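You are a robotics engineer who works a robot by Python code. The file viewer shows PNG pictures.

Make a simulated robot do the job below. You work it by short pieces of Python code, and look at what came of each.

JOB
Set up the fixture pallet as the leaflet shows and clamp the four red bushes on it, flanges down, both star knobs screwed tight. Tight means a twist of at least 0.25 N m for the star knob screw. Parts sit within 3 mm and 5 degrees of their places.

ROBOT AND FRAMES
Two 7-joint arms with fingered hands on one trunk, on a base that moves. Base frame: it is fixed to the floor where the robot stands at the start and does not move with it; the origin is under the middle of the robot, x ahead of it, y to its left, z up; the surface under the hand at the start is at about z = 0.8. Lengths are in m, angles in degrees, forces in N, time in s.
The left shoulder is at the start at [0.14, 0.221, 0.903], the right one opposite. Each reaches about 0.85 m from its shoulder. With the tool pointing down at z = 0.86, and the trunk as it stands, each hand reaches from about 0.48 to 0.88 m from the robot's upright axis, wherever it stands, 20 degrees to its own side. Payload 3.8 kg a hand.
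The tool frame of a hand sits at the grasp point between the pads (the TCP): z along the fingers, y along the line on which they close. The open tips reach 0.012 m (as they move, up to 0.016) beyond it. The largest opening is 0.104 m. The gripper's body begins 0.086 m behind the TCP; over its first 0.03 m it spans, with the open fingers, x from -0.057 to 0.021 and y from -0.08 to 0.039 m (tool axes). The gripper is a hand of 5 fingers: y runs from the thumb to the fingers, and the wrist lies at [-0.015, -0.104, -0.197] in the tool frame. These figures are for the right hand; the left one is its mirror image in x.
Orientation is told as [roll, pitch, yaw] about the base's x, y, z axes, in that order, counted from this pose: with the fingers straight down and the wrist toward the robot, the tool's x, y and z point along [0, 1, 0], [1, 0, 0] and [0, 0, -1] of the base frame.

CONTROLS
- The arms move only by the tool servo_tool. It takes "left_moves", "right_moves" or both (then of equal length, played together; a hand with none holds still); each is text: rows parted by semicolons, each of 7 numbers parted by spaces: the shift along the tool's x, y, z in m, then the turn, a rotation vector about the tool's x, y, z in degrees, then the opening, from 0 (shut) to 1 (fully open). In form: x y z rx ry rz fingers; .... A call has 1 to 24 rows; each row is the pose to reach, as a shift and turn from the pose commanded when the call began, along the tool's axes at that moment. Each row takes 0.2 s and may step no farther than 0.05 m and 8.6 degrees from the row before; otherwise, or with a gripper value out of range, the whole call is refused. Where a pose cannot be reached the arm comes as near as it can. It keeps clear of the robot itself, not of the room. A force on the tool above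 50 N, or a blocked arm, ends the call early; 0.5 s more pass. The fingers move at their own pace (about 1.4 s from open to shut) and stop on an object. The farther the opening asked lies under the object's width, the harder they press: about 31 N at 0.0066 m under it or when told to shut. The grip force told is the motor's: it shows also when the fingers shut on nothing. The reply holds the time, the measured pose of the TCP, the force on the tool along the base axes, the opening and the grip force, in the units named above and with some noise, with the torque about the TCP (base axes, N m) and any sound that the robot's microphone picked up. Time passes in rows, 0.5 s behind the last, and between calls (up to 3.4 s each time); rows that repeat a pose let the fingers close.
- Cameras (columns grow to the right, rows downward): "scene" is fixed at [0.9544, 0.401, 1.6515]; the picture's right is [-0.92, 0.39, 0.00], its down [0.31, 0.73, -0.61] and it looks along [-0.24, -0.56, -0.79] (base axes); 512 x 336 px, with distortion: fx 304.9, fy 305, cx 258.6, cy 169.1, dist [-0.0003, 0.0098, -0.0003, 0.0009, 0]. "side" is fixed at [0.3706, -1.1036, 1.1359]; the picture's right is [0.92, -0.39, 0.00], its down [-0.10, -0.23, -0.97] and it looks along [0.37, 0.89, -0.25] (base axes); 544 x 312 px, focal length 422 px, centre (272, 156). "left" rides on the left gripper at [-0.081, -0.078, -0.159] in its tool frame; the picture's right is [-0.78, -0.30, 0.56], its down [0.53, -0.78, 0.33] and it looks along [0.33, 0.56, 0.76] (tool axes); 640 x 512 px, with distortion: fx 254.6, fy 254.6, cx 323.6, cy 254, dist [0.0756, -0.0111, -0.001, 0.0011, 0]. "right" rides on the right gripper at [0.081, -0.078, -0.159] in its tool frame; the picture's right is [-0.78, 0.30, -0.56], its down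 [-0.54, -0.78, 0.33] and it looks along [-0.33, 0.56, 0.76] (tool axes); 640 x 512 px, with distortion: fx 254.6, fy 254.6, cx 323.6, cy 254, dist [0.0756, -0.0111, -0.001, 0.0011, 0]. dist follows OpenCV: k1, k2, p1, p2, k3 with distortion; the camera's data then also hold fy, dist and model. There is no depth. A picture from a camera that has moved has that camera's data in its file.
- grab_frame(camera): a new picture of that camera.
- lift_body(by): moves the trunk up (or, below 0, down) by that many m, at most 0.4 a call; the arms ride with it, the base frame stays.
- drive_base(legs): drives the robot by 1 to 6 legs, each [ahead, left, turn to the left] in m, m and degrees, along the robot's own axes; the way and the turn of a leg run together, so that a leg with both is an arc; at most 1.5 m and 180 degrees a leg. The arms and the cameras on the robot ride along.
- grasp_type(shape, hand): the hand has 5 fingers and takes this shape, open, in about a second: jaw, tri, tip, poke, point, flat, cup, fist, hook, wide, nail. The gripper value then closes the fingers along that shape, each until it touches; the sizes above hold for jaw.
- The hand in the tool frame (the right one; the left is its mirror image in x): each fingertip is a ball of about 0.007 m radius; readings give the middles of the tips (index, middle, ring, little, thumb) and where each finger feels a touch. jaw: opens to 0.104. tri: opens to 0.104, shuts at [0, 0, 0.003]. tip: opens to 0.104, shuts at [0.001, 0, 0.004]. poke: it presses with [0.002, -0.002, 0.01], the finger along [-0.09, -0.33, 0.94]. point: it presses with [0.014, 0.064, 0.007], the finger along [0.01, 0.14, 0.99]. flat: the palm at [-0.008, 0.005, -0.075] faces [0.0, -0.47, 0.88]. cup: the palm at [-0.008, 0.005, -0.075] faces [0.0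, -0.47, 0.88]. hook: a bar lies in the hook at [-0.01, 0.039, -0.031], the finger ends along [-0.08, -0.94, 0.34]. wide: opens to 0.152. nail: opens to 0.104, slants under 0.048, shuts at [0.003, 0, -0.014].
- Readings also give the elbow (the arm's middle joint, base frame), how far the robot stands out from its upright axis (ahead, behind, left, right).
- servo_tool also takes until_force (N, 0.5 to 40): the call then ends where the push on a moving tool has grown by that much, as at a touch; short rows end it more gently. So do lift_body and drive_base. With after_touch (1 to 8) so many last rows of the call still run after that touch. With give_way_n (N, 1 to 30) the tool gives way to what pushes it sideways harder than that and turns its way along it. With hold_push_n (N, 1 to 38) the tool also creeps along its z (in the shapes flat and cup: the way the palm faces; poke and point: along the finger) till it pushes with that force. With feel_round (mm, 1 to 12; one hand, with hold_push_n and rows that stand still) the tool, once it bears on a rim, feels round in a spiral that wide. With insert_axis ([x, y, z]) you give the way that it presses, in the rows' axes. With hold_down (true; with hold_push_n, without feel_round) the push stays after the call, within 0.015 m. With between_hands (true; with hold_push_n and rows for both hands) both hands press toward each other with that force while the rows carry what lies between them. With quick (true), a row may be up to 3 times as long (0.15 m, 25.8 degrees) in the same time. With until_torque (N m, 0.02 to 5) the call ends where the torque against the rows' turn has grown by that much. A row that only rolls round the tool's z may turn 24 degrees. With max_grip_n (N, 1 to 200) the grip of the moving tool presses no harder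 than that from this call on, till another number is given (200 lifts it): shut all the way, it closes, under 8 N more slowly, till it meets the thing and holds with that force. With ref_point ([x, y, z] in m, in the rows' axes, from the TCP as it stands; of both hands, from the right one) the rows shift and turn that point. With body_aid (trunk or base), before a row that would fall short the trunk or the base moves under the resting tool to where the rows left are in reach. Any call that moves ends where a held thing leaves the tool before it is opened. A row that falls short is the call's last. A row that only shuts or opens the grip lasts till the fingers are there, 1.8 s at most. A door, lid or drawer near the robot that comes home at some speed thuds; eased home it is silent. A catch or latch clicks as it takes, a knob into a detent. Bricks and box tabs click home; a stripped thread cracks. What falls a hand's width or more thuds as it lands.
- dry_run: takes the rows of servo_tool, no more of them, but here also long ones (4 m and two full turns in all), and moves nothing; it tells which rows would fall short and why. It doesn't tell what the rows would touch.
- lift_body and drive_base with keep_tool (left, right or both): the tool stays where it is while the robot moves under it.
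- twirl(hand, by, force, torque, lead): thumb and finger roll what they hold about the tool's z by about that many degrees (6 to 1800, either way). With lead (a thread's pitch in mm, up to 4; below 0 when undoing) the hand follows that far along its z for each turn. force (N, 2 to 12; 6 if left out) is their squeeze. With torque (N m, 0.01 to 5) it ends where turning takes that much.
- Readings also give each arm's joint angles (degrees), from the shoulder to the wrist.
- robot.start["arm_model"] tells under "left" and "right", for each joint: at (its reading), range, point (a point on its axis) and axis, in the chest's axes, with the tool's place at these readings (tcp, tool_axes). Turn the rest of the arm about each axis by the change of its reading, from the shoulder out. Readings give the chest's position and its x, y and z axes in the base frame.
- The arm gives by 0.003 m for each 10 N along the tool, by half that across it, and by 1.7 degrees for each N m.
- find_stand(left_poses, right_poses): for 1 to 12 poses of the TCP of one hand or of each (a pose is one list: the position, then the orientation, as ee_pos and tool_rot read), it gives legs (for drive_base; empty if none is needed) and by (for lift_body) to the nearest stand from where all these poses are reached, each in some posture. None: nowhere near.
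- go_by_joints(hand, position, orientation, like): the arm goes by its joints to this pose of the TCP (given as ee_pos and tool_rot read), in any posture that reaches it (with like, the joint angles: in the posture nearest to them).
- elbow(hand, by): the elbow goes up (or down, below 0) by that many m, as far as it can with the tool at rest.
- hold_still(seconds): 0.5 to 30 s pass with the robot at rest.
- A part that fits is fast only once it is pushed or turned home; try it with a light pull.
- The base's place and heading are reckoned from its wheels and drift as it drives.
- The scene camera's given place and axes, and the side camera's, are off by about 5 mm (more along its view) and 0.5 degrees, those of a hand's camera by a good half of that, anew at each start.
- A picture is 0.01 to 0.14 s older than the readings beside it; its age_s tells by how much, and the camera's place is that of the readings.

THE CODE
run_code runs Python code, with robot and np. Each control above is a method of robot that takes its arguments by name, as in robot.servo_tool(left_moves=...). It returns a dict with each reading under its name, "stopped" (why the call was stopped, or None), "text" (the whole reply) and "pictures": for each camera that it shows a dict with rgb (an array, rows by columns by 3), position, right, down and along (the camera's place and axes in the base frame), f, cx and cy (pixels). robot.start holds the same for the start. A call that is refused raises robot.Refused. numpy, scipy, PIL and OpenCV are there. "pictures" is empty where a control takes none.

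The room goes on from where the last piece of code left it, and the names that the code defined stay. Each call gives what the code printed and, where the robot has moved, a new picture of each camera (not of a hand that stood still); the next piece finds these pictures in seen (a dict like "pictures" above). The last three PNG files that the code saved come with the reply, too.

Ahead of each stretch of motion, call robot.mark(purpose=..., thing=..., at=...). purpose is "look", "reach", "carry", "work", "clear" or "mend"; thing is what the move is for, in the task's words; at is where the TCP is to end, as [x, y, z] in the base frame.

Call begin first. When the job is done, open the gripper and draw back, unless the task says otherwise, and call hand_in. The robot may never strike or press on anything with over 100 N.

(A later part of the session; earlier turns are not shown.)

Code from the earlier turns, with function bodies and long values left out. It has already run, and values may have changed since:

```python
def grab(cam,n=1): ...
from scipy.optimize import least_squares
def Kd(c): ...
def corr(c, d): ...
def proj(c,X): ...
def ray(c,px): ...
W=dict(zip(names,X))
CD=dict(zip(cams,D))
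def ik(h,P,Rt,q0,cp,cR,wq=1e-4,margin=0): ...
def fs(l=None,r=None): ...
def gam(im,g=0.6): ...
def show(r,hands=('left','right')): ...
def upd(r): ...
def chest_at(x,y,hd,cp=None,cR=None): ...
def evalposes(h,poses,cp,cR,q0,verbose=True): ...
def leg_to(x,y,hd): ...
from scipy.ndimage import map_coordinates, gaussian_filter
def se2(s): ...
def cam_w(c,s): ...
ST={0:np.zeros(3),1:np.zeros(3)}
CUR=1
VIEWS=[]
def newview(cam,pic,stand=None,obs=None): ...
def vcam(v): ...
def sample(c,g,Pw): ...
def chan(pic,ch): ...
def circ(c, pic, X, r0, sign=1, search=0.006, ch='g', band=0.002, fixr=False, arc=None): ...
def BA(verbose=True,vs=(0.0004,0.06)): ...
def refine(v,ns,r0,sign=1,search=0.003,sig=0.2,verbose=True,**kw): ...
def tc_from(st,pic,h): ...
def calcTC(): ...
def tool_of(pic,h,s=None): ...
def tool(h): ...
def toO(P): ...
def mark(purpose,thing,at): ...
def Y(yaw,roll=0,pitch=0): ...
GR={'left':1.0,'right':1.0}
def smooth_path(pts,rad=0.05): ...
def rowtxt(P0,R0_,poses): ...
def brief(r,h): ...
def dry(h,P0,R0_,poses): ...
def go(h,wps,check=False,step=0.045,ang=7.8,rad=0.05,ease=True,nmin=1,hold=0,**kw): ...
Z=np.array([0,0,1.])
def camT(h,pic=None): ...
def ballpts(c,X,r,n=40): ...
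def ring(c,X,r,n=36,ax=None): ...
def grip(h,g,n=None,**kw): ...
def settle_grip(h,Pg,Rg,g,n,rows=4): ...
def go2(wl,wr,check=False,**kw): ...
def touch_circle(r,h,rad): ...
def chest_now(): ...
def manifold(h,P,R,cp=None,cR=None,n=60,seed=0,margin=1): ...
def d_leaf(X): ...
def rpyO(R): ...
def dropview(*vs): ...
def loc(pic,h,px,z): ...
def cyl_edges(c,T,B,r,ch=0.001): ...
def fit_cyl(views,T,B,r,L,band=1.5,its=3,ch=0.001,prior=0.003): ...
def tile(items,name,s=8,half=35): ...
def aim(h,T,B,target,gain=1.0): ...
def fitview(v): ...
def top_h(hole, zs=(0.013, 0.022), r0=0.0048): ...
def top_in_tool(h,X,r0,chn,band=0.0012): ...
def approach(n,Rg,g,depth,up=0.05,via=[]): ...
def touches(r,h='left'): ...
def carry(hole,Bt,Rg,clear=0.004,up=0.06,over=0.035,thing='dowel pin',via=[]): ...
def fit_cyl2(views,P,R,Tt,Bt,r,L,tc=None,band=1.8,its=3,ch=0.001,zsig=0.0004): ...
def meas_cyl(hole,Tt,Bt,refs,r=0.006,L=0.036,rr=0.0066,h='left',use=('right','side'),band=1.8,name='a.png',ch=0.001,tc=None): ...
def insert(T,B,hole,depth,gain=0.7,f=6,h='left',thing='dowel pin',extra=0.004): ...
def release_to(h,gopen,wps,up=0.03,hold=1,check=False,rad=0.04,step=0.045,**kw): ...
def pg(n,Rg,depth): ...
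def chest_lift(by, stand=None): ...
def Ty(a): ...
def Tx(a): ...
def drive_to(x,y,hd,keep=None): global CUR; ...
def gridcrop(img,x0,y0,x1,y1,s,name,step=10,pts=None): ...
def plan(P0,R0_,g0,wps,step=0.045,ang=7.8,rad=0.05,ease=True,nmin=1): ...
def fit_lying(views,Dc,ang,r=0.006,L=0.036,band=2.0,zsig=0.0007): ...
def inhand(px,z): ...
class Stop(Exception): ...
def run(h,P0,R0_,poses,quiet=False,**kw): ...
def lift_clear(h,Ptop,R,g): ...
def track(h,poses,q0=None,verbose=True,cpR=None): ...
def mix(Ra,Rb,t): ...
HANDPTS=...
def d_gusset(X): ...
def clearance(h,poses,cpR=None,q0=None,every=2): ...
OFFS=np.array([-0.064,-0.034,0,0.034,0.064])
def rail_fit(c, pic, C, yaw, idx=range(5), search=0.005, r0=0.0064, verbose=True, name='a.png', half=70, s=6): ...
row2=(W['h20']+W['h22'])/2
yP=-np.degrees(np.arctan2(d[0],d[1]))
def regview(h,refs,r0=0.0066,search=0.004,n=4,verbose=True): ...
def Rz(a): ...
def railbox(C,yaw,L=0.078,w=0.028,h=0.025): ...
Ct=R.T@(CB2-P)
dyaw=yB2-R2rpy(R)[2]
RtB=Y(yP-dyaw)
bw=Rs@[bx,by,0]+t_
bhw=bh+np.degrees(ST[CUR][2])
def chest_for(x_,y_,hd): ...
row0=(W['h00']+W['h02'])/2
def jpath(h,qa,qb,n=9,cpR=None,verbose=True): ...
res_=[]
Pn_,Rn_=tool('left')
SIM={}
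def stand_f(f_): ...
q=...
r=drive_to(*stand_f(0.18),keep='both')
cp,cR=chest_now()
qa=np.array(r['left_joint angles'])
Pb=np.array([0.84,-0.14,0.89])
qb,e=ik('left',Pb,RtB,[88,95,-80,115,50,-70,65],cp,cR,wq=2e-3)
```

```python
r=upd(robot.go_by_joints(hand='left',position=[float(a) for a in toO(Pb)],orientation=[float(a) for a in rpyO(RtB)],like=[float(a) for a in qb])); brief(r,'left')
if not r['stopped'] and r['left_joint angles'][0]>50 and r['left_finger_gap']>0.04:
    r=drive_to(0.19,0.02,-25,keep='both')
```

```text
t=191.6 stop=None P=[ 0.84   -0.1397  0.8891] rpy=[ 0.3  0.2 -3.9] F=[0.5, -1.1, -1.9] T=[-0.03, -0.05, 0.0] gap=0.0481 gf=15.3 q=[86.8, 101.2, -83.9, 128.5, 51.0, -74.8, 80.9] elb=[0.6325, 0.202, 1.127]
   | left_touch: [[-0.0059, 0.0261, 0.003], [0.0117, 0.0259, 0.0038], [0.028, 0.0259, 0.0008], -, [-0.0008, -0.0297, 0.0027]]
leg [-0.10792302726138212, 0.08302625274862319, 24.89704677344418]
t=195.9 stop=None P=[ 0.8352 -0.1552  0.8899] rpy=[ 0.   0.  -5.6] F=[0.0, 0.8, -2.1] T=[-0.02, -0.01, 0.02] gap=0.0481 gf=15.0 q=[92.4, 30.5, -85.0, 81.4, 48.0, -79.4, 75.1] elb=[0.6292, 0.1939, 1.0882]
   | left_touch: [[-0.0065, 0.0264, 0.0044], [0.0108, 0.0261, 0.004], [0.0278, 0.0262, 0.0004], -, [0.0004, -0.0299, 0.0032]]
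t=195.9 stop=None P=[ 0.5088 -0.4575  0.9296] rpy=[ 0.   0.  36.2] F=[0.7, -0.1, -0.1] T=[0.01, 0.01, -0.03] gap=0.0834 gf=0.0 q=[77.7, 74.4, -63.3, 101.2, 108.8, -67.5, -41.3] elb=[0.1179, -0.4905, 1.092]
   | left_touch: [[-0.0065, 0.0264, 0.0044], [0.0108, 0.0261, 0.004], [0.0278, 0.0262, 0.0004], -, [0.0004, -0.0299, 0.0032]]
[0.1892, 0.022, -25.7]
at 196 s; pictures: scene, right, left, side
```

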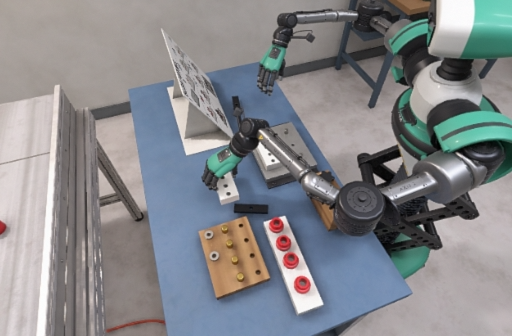

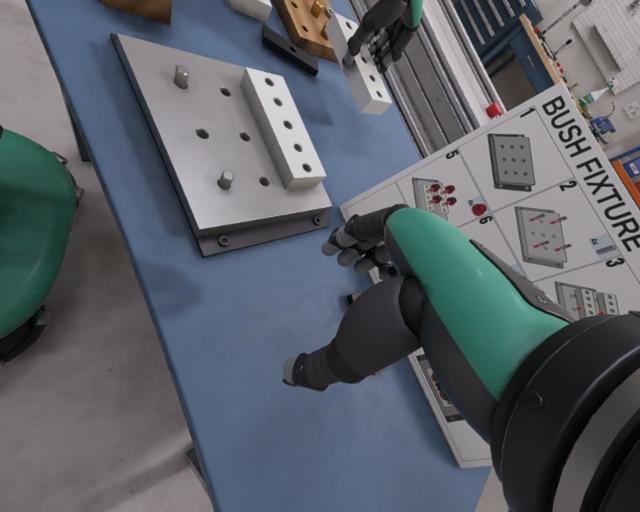

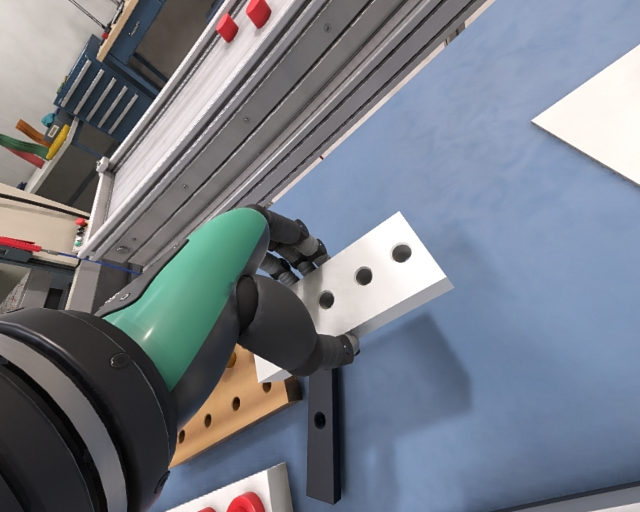

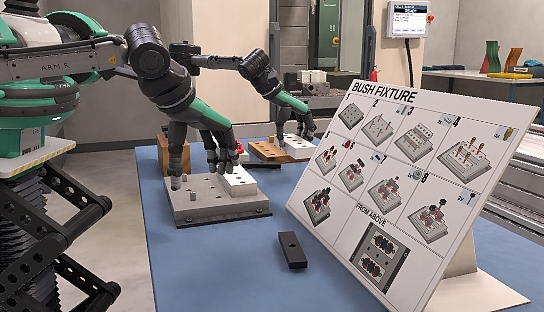

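```python
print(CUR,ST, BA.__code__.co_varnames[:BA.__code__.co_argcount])
vr=newview('right',grab('right',4),obs={'h10':np.array([225.,92]),'h11':np.array([245.,137]),'h12':np.array([265.,181]),'h01':np.array([202.,133])})
for k in vr['obs']: vr['sig'][k]=1.0
W0={k:v.copy() for k,v in W.items()}
BA(False); print(ST[CUR])
refine(vr,['h10','h11','h12','h01'],0.0068,search=0.003)
BA(False); print(ST[CUR],np.degrees(ST[CUR][2]),np.round(vr['d']*1000,2))
print({k:np.round((W[k]-W0[k])*1000,1) for k in W if np.linalg.norm(W[k]-W0[k])>0.0004})
print(tool('left'),tool('right'))
c=vcam(vr); p=vr['pic']
tile([(p,np.vstack([ring(c,W[k],0.0068)[::3] for k in ['h10','h11','h12','h01']]+[ring(c,W[k]+Z*0.018,0.006)[::3] for k in ['h00','h02']]+[ring(c,row2+Z*0.025+Rz(yP)@[0,o_,0],0.0066)[::3] for o_ in OFFS]))],'a.png',s=6,half=85)
```

```text
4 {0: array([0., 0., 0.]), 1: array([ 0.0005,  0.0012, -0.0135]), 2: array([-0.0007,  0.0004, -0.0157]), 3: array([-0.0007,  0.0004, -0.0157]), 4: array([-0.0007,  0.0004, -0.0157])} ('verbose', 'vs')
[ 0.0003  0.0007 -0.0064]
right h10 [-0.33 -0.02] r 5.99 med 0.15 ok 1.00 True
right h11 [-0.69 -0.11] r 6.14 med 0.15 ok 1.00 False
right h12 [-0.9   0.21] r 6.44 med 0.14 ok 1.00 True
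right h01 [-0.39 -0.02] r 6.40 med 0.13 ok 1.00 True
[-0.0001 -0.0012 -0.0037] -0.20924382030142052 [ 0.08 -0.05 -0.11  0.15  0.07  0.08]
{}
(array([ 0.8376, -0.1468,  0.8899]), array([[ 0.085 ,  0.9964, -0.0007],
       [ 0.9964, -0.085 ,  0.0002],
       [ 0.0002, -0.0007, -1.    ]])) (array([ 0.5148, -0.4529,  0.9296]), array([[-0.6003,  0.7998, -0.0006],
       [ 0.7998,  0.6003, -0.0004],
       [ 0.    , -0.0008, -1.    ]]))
at 196 s; pictures: a.png
```

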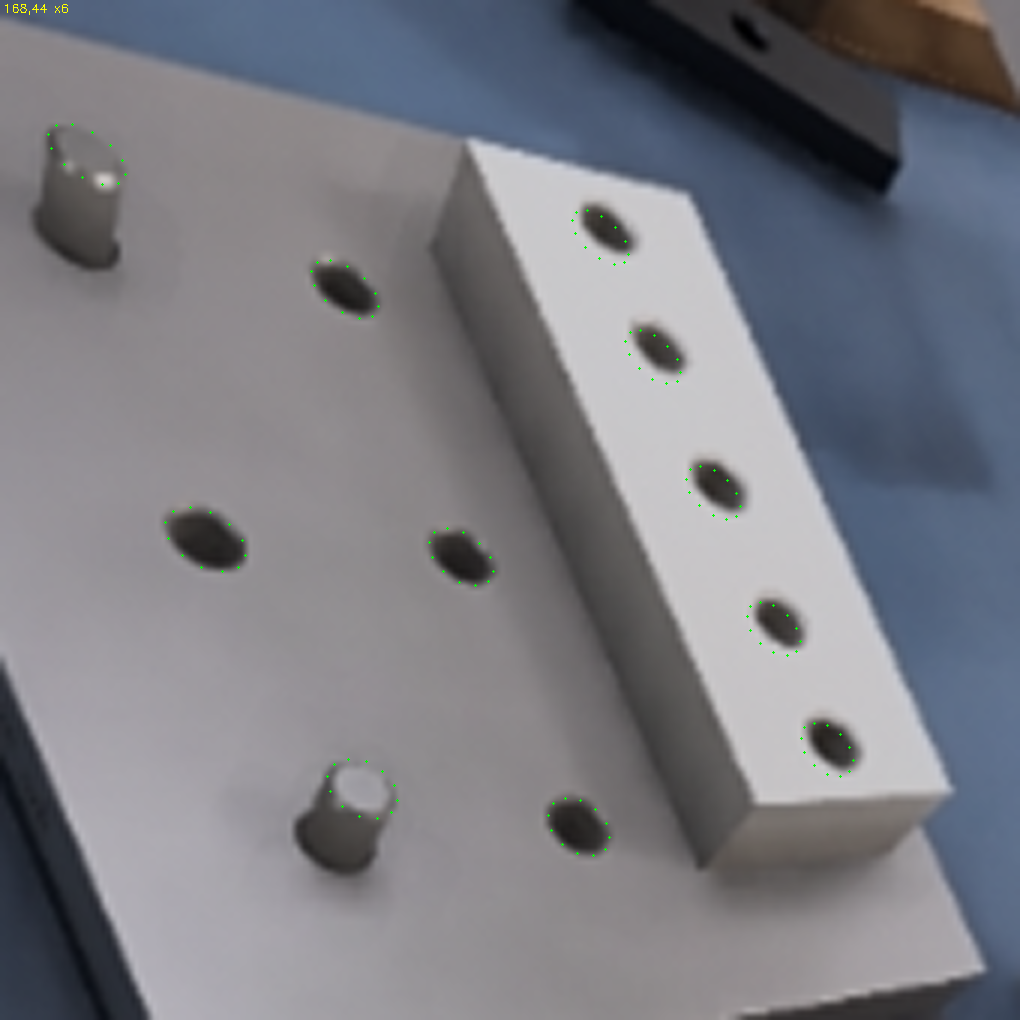

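```python
pr=grab('right',6); psd=grab('side',6); c=vcam(vr); cs=vcam(VIEWS[1])
tile([(pr,proj(c,railbox(row2+Z*0.025,yP)))],'a.png',s=8,half=70)
tile([(psd,proj(cs,railbox(row2+Z*0.025,yP)))],'b.png',s=16,half=28)
for o_ in OFFS:
    X=row2+Z*0.025+Rz(yP)@[0,o_,0]; o=circ(c,pr,X,0.006,1,search=0.005); uv=proj(c,o[0])[0]; d=ray(c,uv); d=np.ravel(d)
    # height at which the ray passes the nominal axis
    t=((X-c['position'])[:2]@d[:2])/(d[:2]@d[:2]); Xh=c['position']+t*d
    print(np.round((o[0]-X)*1000,1),'r %.2f'%(o[1]*1000),'height over pallet',np.round((Xh[2]-row2[2])*1000,1),'side miss',np.round((Xh-X)[:2]*1000,1))
```

```text
[2.5 1.1 0. ] r 6.13 height over pallet 27.3 side miss [ 0.1 -0.2]
[2.6 1.3 0. ] r 5.97 height over pallet 27.3 side miss [ 0.2 -0.3]
[2.6 1.8 0. ] r 6.16 height over pallet 27.4 side miss [ 0.2 -0.2]
[2.8 2.3 0. ] r 5.81 height over pallet 27.5 side miss [ 0.2 -0.2]
[3.  2.6 0. ] r 5.88 height over pallet 27.5 side miss [ 0.3 -0.3]
at 196 s; pictures: a.png, b.png
```

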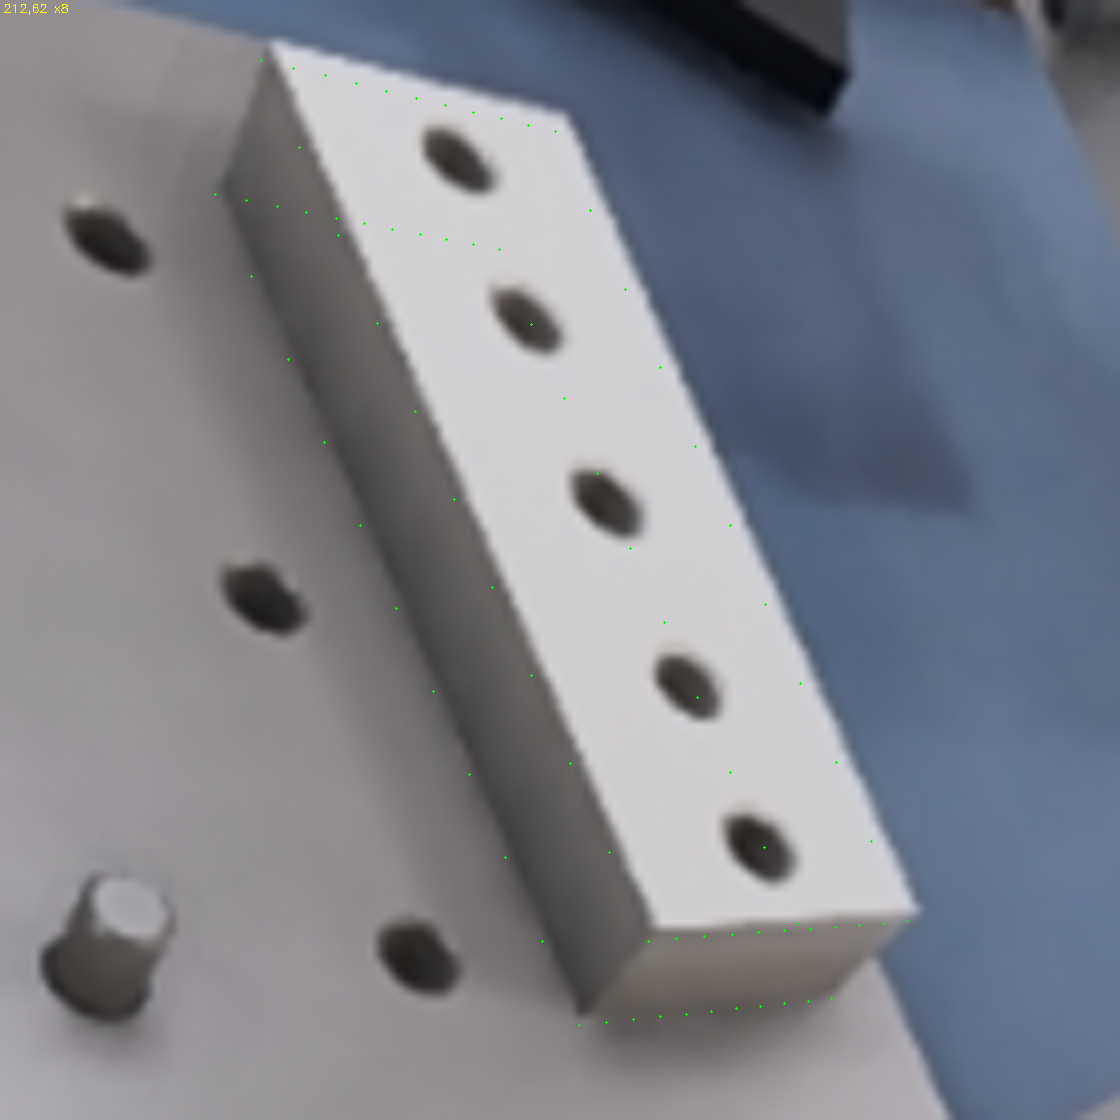

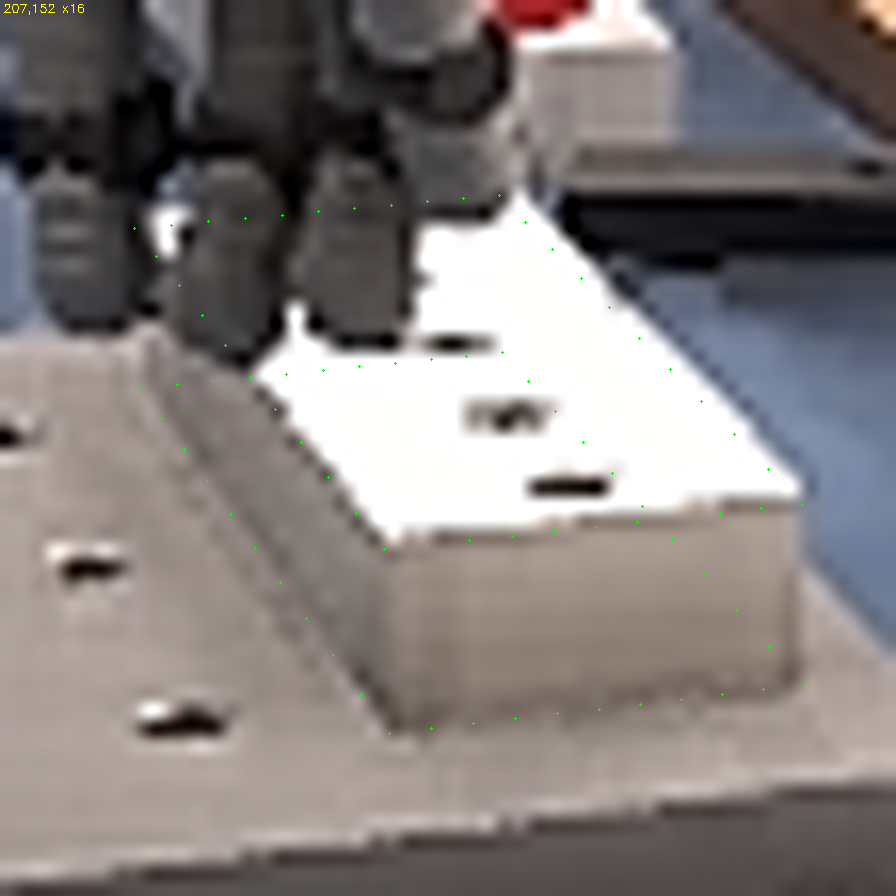

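```python
P,R=tool('left')
RtB=Y(yP-dyaw); PtB=row0+Z*(0.018+0.005+0.026)-RtB@Ct
wps=[(np.array([0.70,-0.19,0.897]),RtB,0),(PtB+np.array([0.02,0.004,0.02]),RtB,0),(PtB,RtB,0)]
poses=plan(P,R,0,wps,step=0.04,rad=0.02); txt=dry('left',P,R,poses); print(txt); o=clearance('left',poses,every=3)
if 'every row' in txt:
    mark('carry','rail',PtB); r=run('left',P,R,poses)
    v,c,p,P,R,Pv,Rv=regview('left',['h10','h11','h12'])
```

```text
every row is in reach
left fingertips at the last pose, as now bent (base frame): [[0.576, -0.236, 0.868], [0.578, -0.219, 0.868], [0.579, -0.202, 0.872], [0.575, -0.188, 0.884], [0.511, -0.225, 0.869]]
0 [ 0.82  -0.152  0.891] [ 92  30 -85  84  48 -81  78] e 0.000 leaf hand 0.166 arm 0.266 gus 0.240 zmin 0.961 wr [ 0.72 -0.13  1.09] el [0.63 0.19 1.09]
3 [ 0.712 -0.186  0.896] [ 92  26 -86  98  46 -94  92] e 0.000 leaf hand 0.156 arm 0.305 gus 0.246 zmin 0.966 wr [ 0.61 -0.16  1.09] el [0.63 0.16 1.09]
6 [ 0.603 -0.216  0.893] [  91   15  -87  106   46 -105  106] e 0.000 leaf hand 0.191 arm 0.368 gus 0.280 zmin 0.963 wr [ 0.5  -0.19  1.09] el [0.62 0.11 1.08]
9 [ 0.548 -0.23   0.874] [  88    8  -89  106   45 -109  113] e 0.000 leaf hand 0.217 arm 0.396 gus 0.314 zmin 0.944 wr [ 0.44 -0.21  1.07] el [0.6  0.08 1.06]
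10 [ 0.545 -0.231  0.872] [  88    8  -89  106   45 -109  113] e 0.000 leaf hand 0.217 arm 0.397 gus 0.316 zmin 0.942 wr [ 0.44 -0.21  1.07] el [0.6  0.08 1.06]
t=198.5 stop=None P=[ 0.5443 -0.2306  0.8718] rpy=[ 0.  -0.  -4.4] F=[-1.0, 0.5, -1.8] T=[0.01, -0.04, -0.03] gap=0.0481 gf=15.5 q=[94.5, 7.7, -94.2, 106.6, 51.1, -105.2, 117.4] elb=[0.6063, 0.079, 1.0919]
   | left_touch: [[-0.0064, 0.026, 0.0041], [0.0112, 0.0263, 0.0044], [0.0274, 0.0255, 0.0005], -, [-0.0003, -0.0297, 0.0027]]
   | left joints allow a turn about the tool's z of: [260.0, -70.0]
left h10 [-1.92  1.27] r 6.49 med 0.25 ok 0.62 False
left h11 [ 0.11 -3.93] r 6.80 med 0.70 ok 0.62 False
left h12 [-0.02 -1.85] r 7.19 med 0.48 ok 0.81 False
obs [] res px [] dP [ 0. -0. -0.] dR [-0. -0. -0.]
at 198 s; pictures: scene, left, side
```

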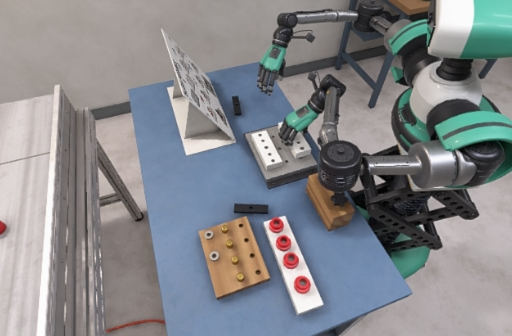

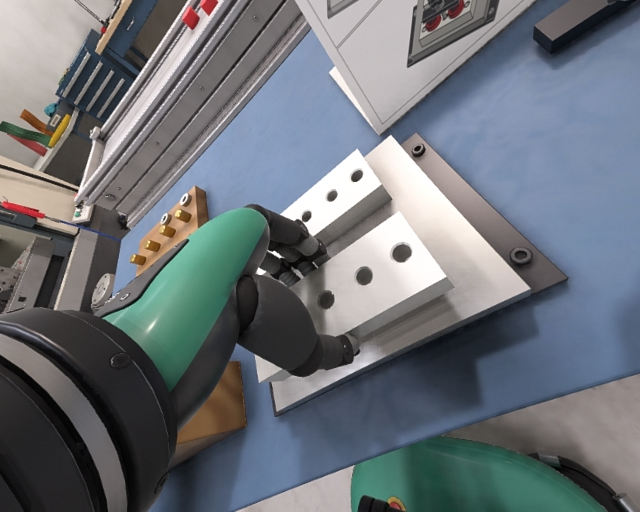

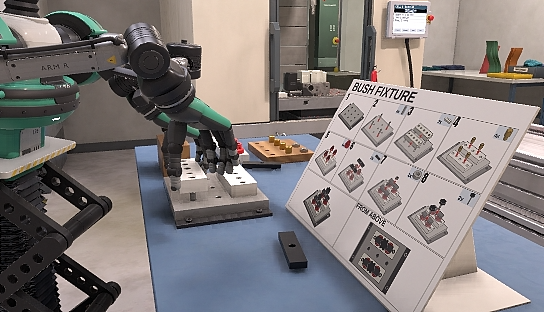

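```python
dropview(v)
ZR=row2[2]+0.0271   # plane of the rails' hole edges as the circle fit sees them
c=vcam(vr)
CAf,yAf,s_=rail_fit(c,vr['pic'],np.r_[row2[:2],ZR],yP,name=None,r0=0.006,search=0.003)
for i,o_ in enumerate(OFFS): W['fA%d'%i]=CAf+Rz(yAf)@[0,o_,0]
pr=grab('right',6); P,R=tool('left')
Cr,yr,sr=rail_fit(c,pr,P+R@Ct,yP,name='b.png',r0=0.006,search=0.004,half=95,s=5)
print('right: off',np.round((Cr-row0)*1000,2),yr-yP)
pl=grab('left',4); cl=cam_w(corr(pl,CD['left']),ST[CUR])
Ca_,ya_,_=rail_fit(cl,pl,CAf,yP,idx=[0,1,2],name=None,r0=0.006,search=0.004); print('rail A in left raw',np.round((Ca_-CAf)*1000,2),ya_-yAf)
Cl,yl,sl=rail_fit(cl,pl,P+R@Ct,yP,idx=[0,1,2],name='a.png',search=0.003); print('left raw: off',np.round((Cl-row0)*1000,2),yl-yP,'in tool',np.round(R.T@(Cl-P)*1000,2))
```

```text
0 [ 0.6424 -0.3016  0.8545] r 6.08 med 0.09 ok 1.00 True
1 [ 0.6444 -0.2717  0.8545] r 5.93 med 0.09 ok 1.00 True
2 [ 0.6465 -0.2376  0.8545] r 6.11 med 0.13 ok 1.00 True
3 [ 0.6488 -0.2035  0.8545] r 5.75 med 0.09 ok 1.00 True
4 [ 0.6508 -0.1735  0.8545] r 5.83 med 0.10 ok 1.00 True
centre [ 0.6466 -0.2376  0.8545] yaw -3.73 scale 1.0031 res 0.13
0 [ 0.5382 -0.2949  0.8763] r 6.10 med 0.05 ok 1.00 True
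1 [ 0.5403 -0.265   0.8763] r 6.09 med 0.09 ok 1.00 True
2 [ 0.5431 -0.2298  0.8763] r 7.46 med 0.09 ok 1.00 True
3 [ 0.5444 -0.1967  0.8763] r 5.94 med 0.11 ok 1.00 True
4 [ 0.5482 -0.1718  0.8763] r 6.63 med 0.41 ok 0.73 False
centre [ 0.5426 -0.2305  0.8763] yaw -3.69 scale 1.0083 res 0.73
right: off [ 0.17  0.49 48.9 ] -0.11767810369145248
0 [ 0.6418 -0.3006  0.8545] r 6.18 med 0.05 ok 1.00 True
1 [ 0.6437 -0.2707  0.8545] r 5.96 med 0.08 ok 1.00 True
2 [ 0.6459 -0.237   0.8545] r 6.15 med 0.08 ok 1.00 True
centre [ 0.6459 -0.237   0.8545] yaw -3.77 scale 0.9956 res 0.05
rail A in left raw [-0.64  0.6   0.  ] -0.04026499923853155
0 [ 0.5378 -0.294   0.8763] r 6.23 med 0.05 ok 1.00 True
1 [ 0.5398 -0.2645  0.8763] r 6.23 med 0.11 ok 1.00 True
2 [ 0.5426 -0.2306  0.8763] r 7.05 med 0.17 ok 1.00 True
centre [ 0.5425 -0.2307  0.8763] yaw -4.29 scale 0.9941 res 0.15
left raw: off [ 0.12  0.32 48.9 ] -0.7142188893284458 in tool [-0.22 -1.75 -4.57]
at 198 s; pictures: b.png, a.png
```

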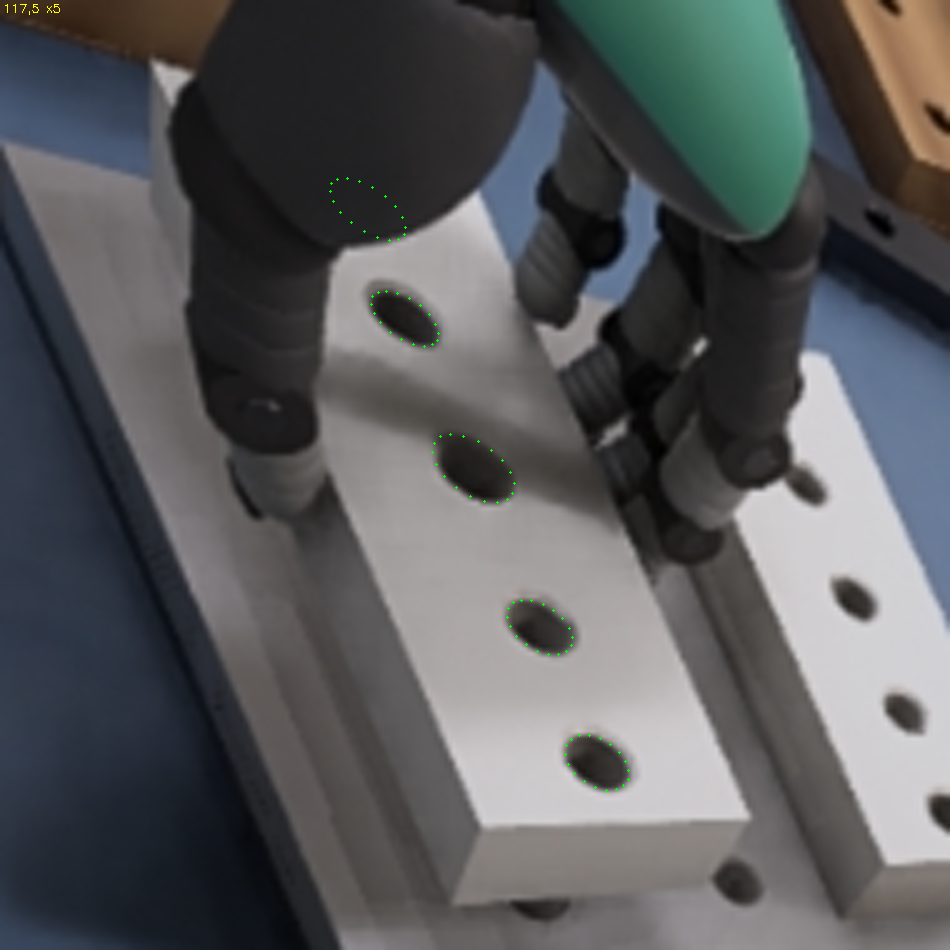

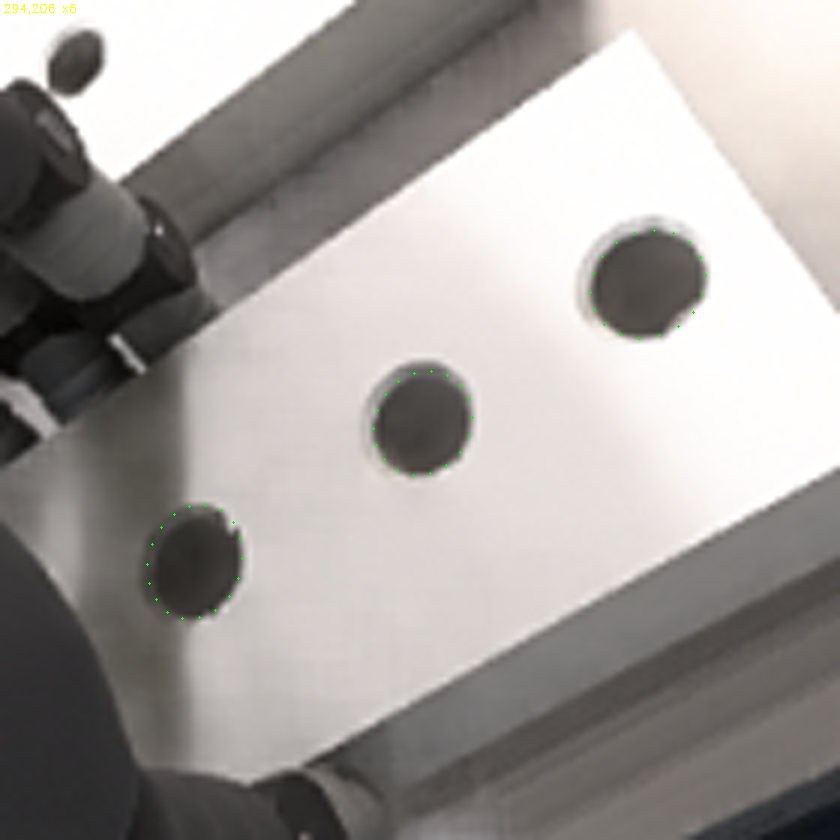

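```python
P,R=tool('left'); Pseat=P-Z*0.0218
mark('work','rail',Pseat)
zs=[0.0195,0.018,0.016,0.014,0.011,0.008,0.005,0.002,0.0,-0.002,-0.004]
r=run('left',P,R,[(Pseat+Z*z,R,0) for z in zs],until_force=7)
P2,R2=tool('left'); print(np.round((P2-Pseat)*1000,1))
pr=grab('right',6)
Cr,yr,sr=rail_fit(c,pr,np.r_[row0[:2],ZR],yP,idx=[0,1,3],name='b.png',r0=0.006,search=0.004,half=95,s=5); print(np.round((Cr-row0)*1000,2))
```

```text
t=201.7 stop=stopped in row 11 (left hand): the force on the tool changed by as much as was asked; the commanded pose now lies on the row's line, as far along as the tool got P=[ 0.5443 -0.2315  0.8494] rpy=[ 0.1 -0.1 -3.9] F=[-0.5, 0.3, 0.1] T=[0.04, -0.04, -0.08] gap=0.0439 gf=14.9 q=[92.4, 7.4, -96.1, 105.5, 48.8, -104.0, 118.2] elb=[0.6042, 0.0779, 1.0798]
   | left_touch: [[-0.0057, 0.027, 0.0027], [0.0111, 0.026, 0.0055], [0.0268, 0.0268, -0.0005], [0.0463, 0.0256, -0.0056], [0.0003, -0.0299, 0.0029]]
   | left joints allow a turn about the tool's z of: [260.0, -70.0]
   | stopped in row 11 (left hand): the force on the tool changed by as much as was asked; the commanded pose now lies on the row's line, as far along as the tool got
[ 0.  -0.9 -0.5]
0 [ 0.5392 -0.2953  0.8545] r 6.20 med 0.09 ok 1.00 True
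1 [ 0.5417 -0.2654  0.8545] r 6.23 med 0.15 ok 1.00 True
3 [ 0.5454 -0.1972  0.8545] r 5.98 med 0.06 ok 0.92 True
centre [ 0.5434 -0.2313  0.8545] yaw -3.51 scale 1.0034 res 0.37
[ 1.01 -0.29 27.04]
at 202 s; pictures: scene, left, side, b.png
```

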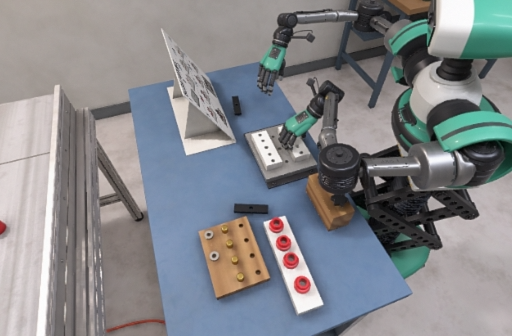

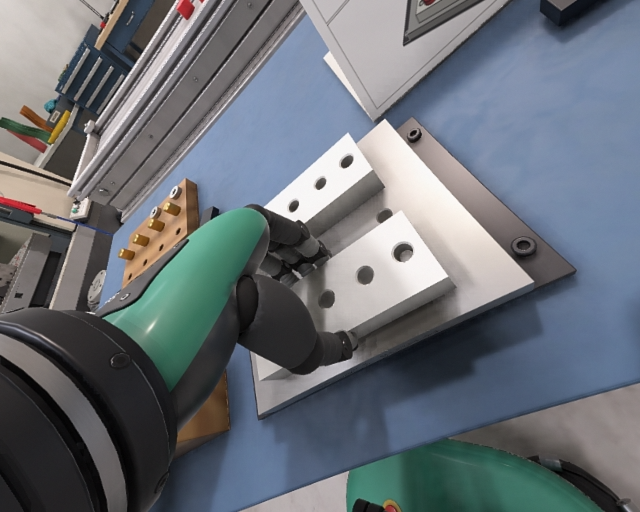

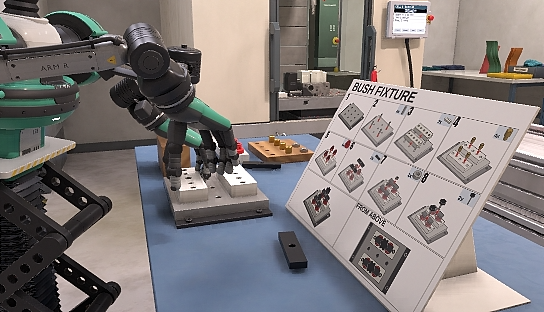

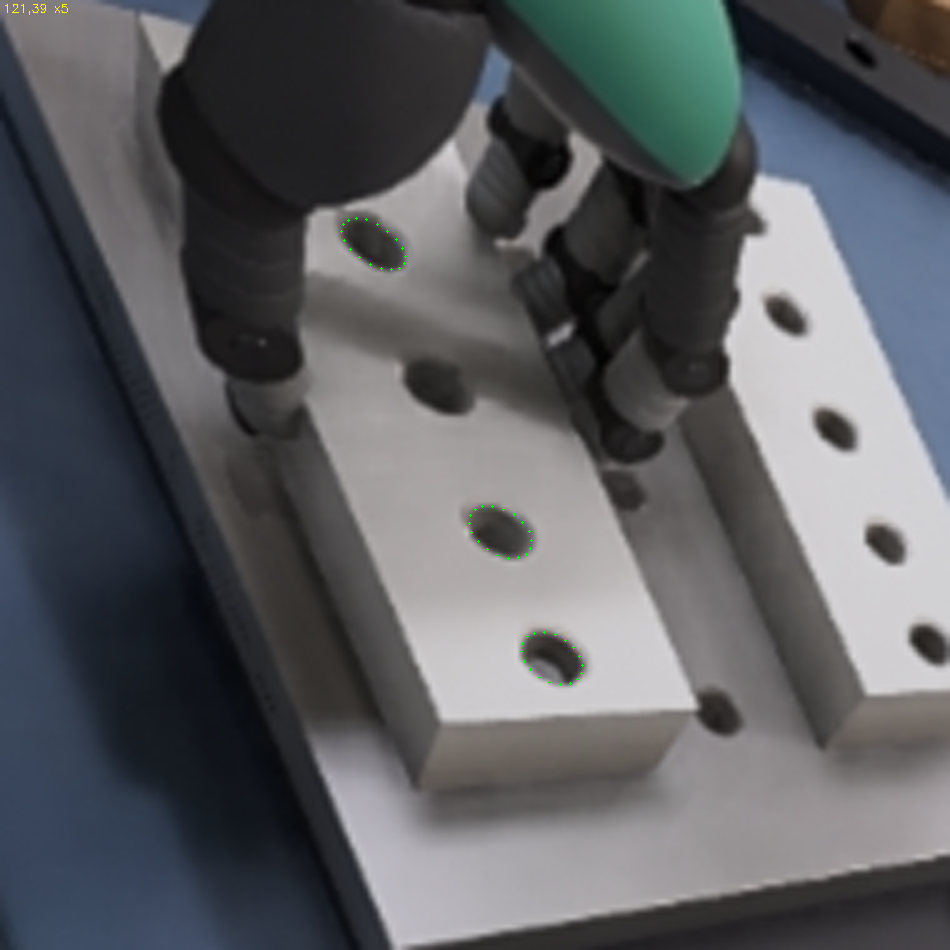

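```python
Rp=Y(-35); PC3=np.array([-0.0005,-0.0012,0.0034])
def pinpose(top,R,depth=0.007): return top-Z*depth-R@PC3
Ph=pinpose(W['p0'],Rp)+Z*0.035
P,R=tool('left')
wps=[(np.array([0.66,-0.16,0.905]),mix(R,Rp,0.4),0.74),(Ph+np.array([-0.02,-0.013,0.02]),Rp,0.74),(Ph,Rp,0.74)]
poses=[(P,R,0.72),(P+Z*0.001,R,0.74)]+plan(P+Z*0.001,R,0.74,[(P+Z*0.045,R,0.74)]+wps,rad=0.03)
txt=dry('left',P,R,poses); print(txt); o=clearance('left',poses,every=4)
for X in [W['fA1'],W['fA3'],row0+Rz(yP)@[0,-0.034,0.027],row0+Rz(yP)@[0,0.034,0.027]]: track('left',[(X+Z*0.02,Rp,0)])
if 'every row' in txt:
    mark('clear','rail',P+Z*0.045); r=run('left',P,R,poses[:2]+poses[2:])
    mark('reach','brass pin',Ph-Z*0.035)
    r=upd(robot.grasp_type(shape='tip',hand='left')); GR['left']=1.0; brief(r,'left')
```

```text
every row is in reach
left fingertips at the last pose, as now bent (base frame): [[0.908, -0.026, 0.87], [0.918, -0.012, 0.869], [0.928, 0.0, 0.872], [0.933, 0.015, 0.884], [0.863, 0.013, 0.87]]
0 [ 0.544 -0.231  0.849] [  92    7  -96  105   49 -104  118] e 0.000 leaf hand 0.207 arm 0.388 gus 0.319 zmin 0.919 wr [ 0.44 -0.21  1.05] el [0.6  0.08 1.08]
4 [ 0.608 -0.192  0.9  ] [ 98  23 -92 113  51 -98 104] e 0.000 leaf hand 0.205 arm 0.381 gus 0.293 zmin 0.970 wr [ 0.51 -0.16  1.1 ] el [0.63 0.15 1.11]
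8 [ 0.755 -0.097  0.9  ] [ 98  50 -92 110  54 -71  68] e 0.000 leaf hand 0.225 arm 0.368 gus 0.313 zmin 0.970 wr [ 0.67 -0.04  1.1 ] el [0.62 0.29 1.11]
12 [ 0.875 -0.016  0.885] [ 96  57 -91  90  70 -53  30] e 0.000 leaf hand 0.305 arm 0.417 gus 0.388 zmin 0.955 wr [0.8  0.06 1.08] el [0.6  0.32 1.11]
14 [ 0.887 -0.009  0.875] [ 95  57 -91  87  71 -51  28] e 0.000 leaf hand 0.315 arm 0.422 gus 0.396 zmin 0.945 wr [0.81 0.06 1.07] el [0.6  0.32 1.1 ]
[ 0.644 -0.272  0.874] [ 97  18 -95  96  51 -74  77] e 0.0000 d 0.46 elbow [0.62 0.12 1.1 ] wrist [ 0.57 -0.2   1.07]
[ 0.649 -0.204  0.874] [ 98  31 -96 110  50 -74  78] e 0.0000 d 0.40 elbow [0.63 0.19 1.11] wrist [ 0.57 -0.13  1.07]
[ 0.54  -0.265  0.874] [ 97  12 -96 109  48 -85  91] e 0.0000 d 0.41 elbow [0.61 0.1  1.1 ] wrist [ 0.46 -0.19  1.07]
[ 0.545 -0.197  0.874] [ 98  25 -97 123  47 -86  93] e 0.0000 d 0.35 elbow [0.63 0.16 1.11] wrist [ 0.47 -0.12  1.07]
t=206.2 stop=None P=[ 0.8889 -0.0071  0.873 ] rpy=[ -0.1   0.1 -35. ] F=[0.2, -0.3, -0.7] T=[-0.01, 0.04, 0.01] gap=0.0759 gf=0.1 q=[94.3, 56.7, -90.7, 86.4, 71.3, -50.6, 27.3] elb=[0.6027, 0.323, 1.1037]
   | left joints allow a turn about the tool's z of: [80.0, -120.0]
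t=207.1 stop=None P=[ 0.8888 -0.0071  0.8731] rpy=[ -0.1   0.  -35. ] F=[-0.1, 0.4, -0.1] T=[0.01, 0.02, 0.01] gap=0.0939 gf=0.0 q=[94.3, 56.7, -90.7, 86.5, 71.2, -50.6, 27.5] elb=[0.6034, 0.3225, 1.1039]
at 207 s; pictures: scene, left, side
```

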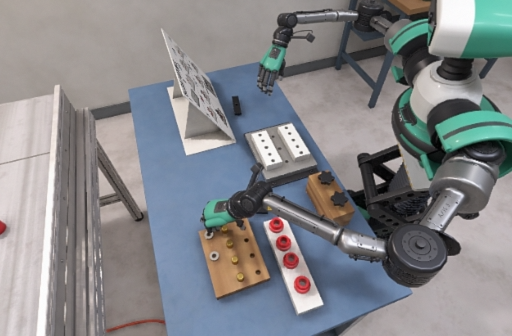

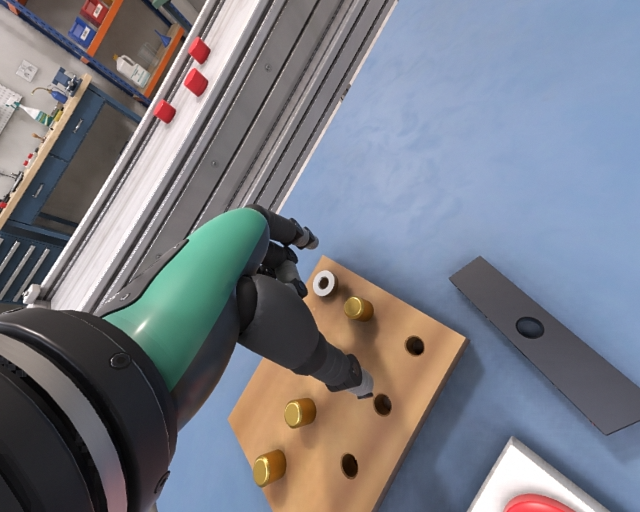

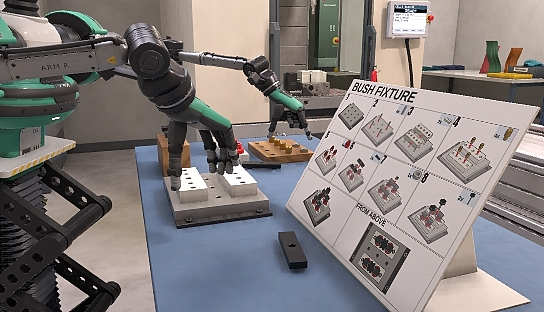

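```python
c=vcam(vr); pr=grab('right',6)
CBf,yBf,s_=rail_fit(c,pr,np.r_[row0[:2],ZR],yP,name='b.png',r0=0.006,search=0.003,half=90,s=5)
for i,o_ in enumerate(OFFS): W['fB%d'%i]=CBf+Rz(yBf)@[0,o_,0]
pl=grab('left',5); cl=cam_w(corr(pl,CD['left']),ST[CUR])
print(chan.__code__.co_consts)
tile([(pl,np.vstack([ring(cl,W[n],0.009)[::2],ring(cl,W[n]-Z*0.02,0.009)[::2]])) for n in ['p0','p2','p3']],'a.png',s=8,half=28)
```

```text
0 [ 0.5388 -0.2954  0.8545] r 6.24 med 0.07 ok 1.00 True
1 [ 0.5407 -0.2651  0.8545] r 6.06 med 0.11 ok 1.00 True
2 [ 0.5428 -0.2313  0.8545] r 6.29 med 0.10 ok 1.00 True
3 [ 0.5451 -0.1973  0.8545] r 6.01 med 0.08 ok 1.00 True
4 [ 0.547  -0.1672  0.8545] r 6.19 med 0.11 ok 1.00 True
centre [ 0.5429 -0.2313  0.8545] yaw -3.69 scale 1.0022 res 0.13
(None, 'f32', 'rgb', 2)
at 211 s; pictures: b.png, a.png
```

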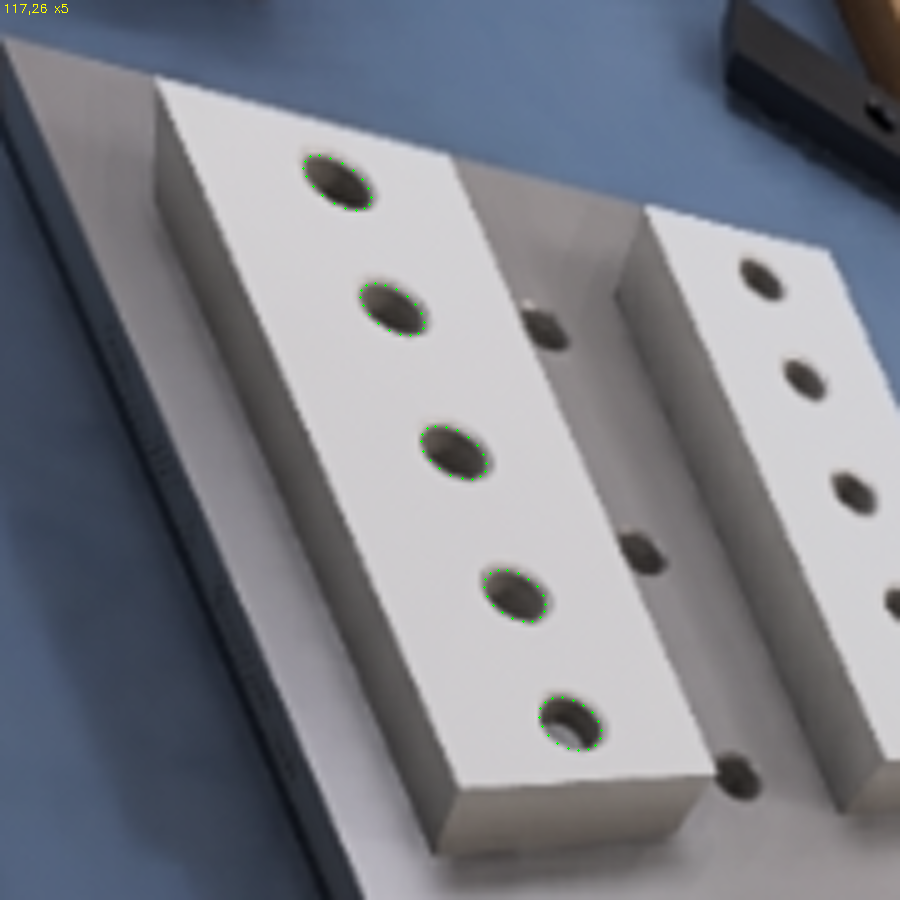

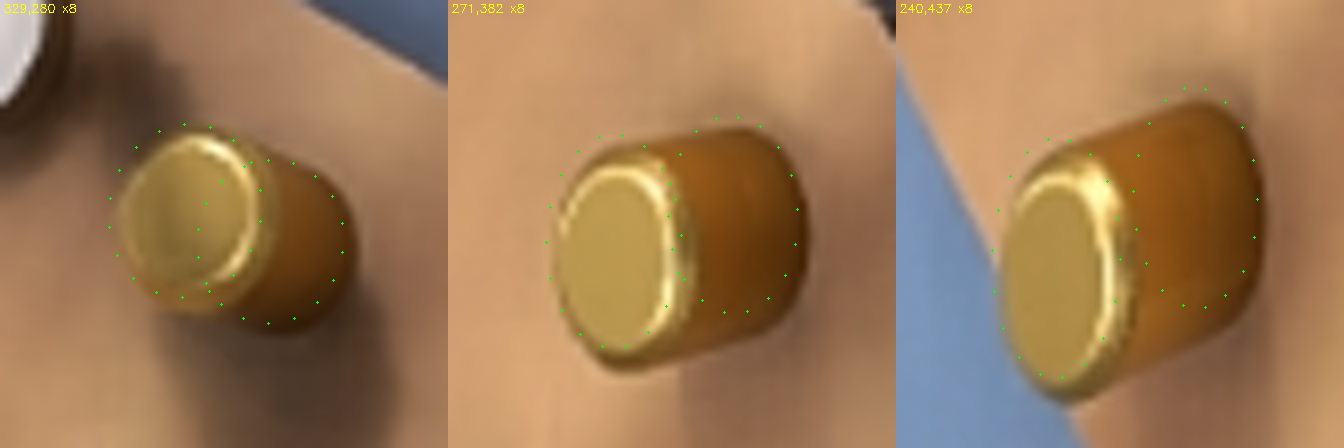

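```python
def edge_targets(pic,uv,n,band,w0=6):
    o=np.arange(-band,band+.01,0.1); Q=uv[:,None]+n[:,None]*o[None,:,None]
    I=np.stack([map_coordinates(pic['f32'][...,k],[Q[...,1],Q[...,0]],order=3,prefilter=False,mode='nearest') for k in range(3)],-1)
    g=np.linalg.norm(np.gradient(I,axis=1),axis=2)*10; k=g.argmax(1); w=g.max(1); ok=(k>0)&(k<len(o)-1)&(w>w0)
    return uv+n*o[k][:,None],np.clip(w/25,0,1)*ok
def fit_vcyl(c,pic,top,r,L,ch=0.0015,bands=(3,2,1.3),fitr=False,fitz=False):
    x=np.r_[top,r]; x0=x.copy()
    for band in bands:
        uv,n=cyl_edges(c,x[:3],x[:3]-Z*L,x[3],ch); q,w=edge_targets(pic,uv,n,band)
        def f_(y): return np.r_[w*((cyl_edges(c,y[:3],y[:3]-Z*L,y[3],ch)[0]-q)*n).sum(1),(y[2]-x0[2])*(300 if fitz else 1e5),(y[3]-r)*(300 if fitr else 1e5)]
        s=least_squares(f_,x,loss='cauchy',f_scale=0.4,x_scale=1e-3); x=s.x
    return x[:3],x[3],np.median(abs(s.fun[:-2])[w>0])
PIN={}; tl=[]
for n in ['p0','p2','p3']:
    X,r_p,med=fit_vcyl(cl,pl,W[n]+[-0.0017,0,0],0.009,0.02,fitr=True); PIN[n]=X; print(n,np.round(X,4),np.round((X-W[n])*1000,2),r_p,med)
    tl.append((pl,cyl_edges(cl,X,X-Z*0.02,r_p,0.0015)[0]))
tile(tl,'a.png',s=8,half=28)
```

```text
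p0 [ 0.8828 -0.0086  0.8433] [-2.45 -0.16  0.  ] 0.009564628125334467 0.15349414167557793
p2 [0.8888 0.0906 0.8433] [-2.56 -0.19  0.  ] 0.009613140316946371 0.10251549639550205
p3 [0.8916 0.1401 0.8434] [-2.45 -0.55 -0.  ] 0.009578950268738597 0.08570717201398248
at 211 s; pictures: a.png
```

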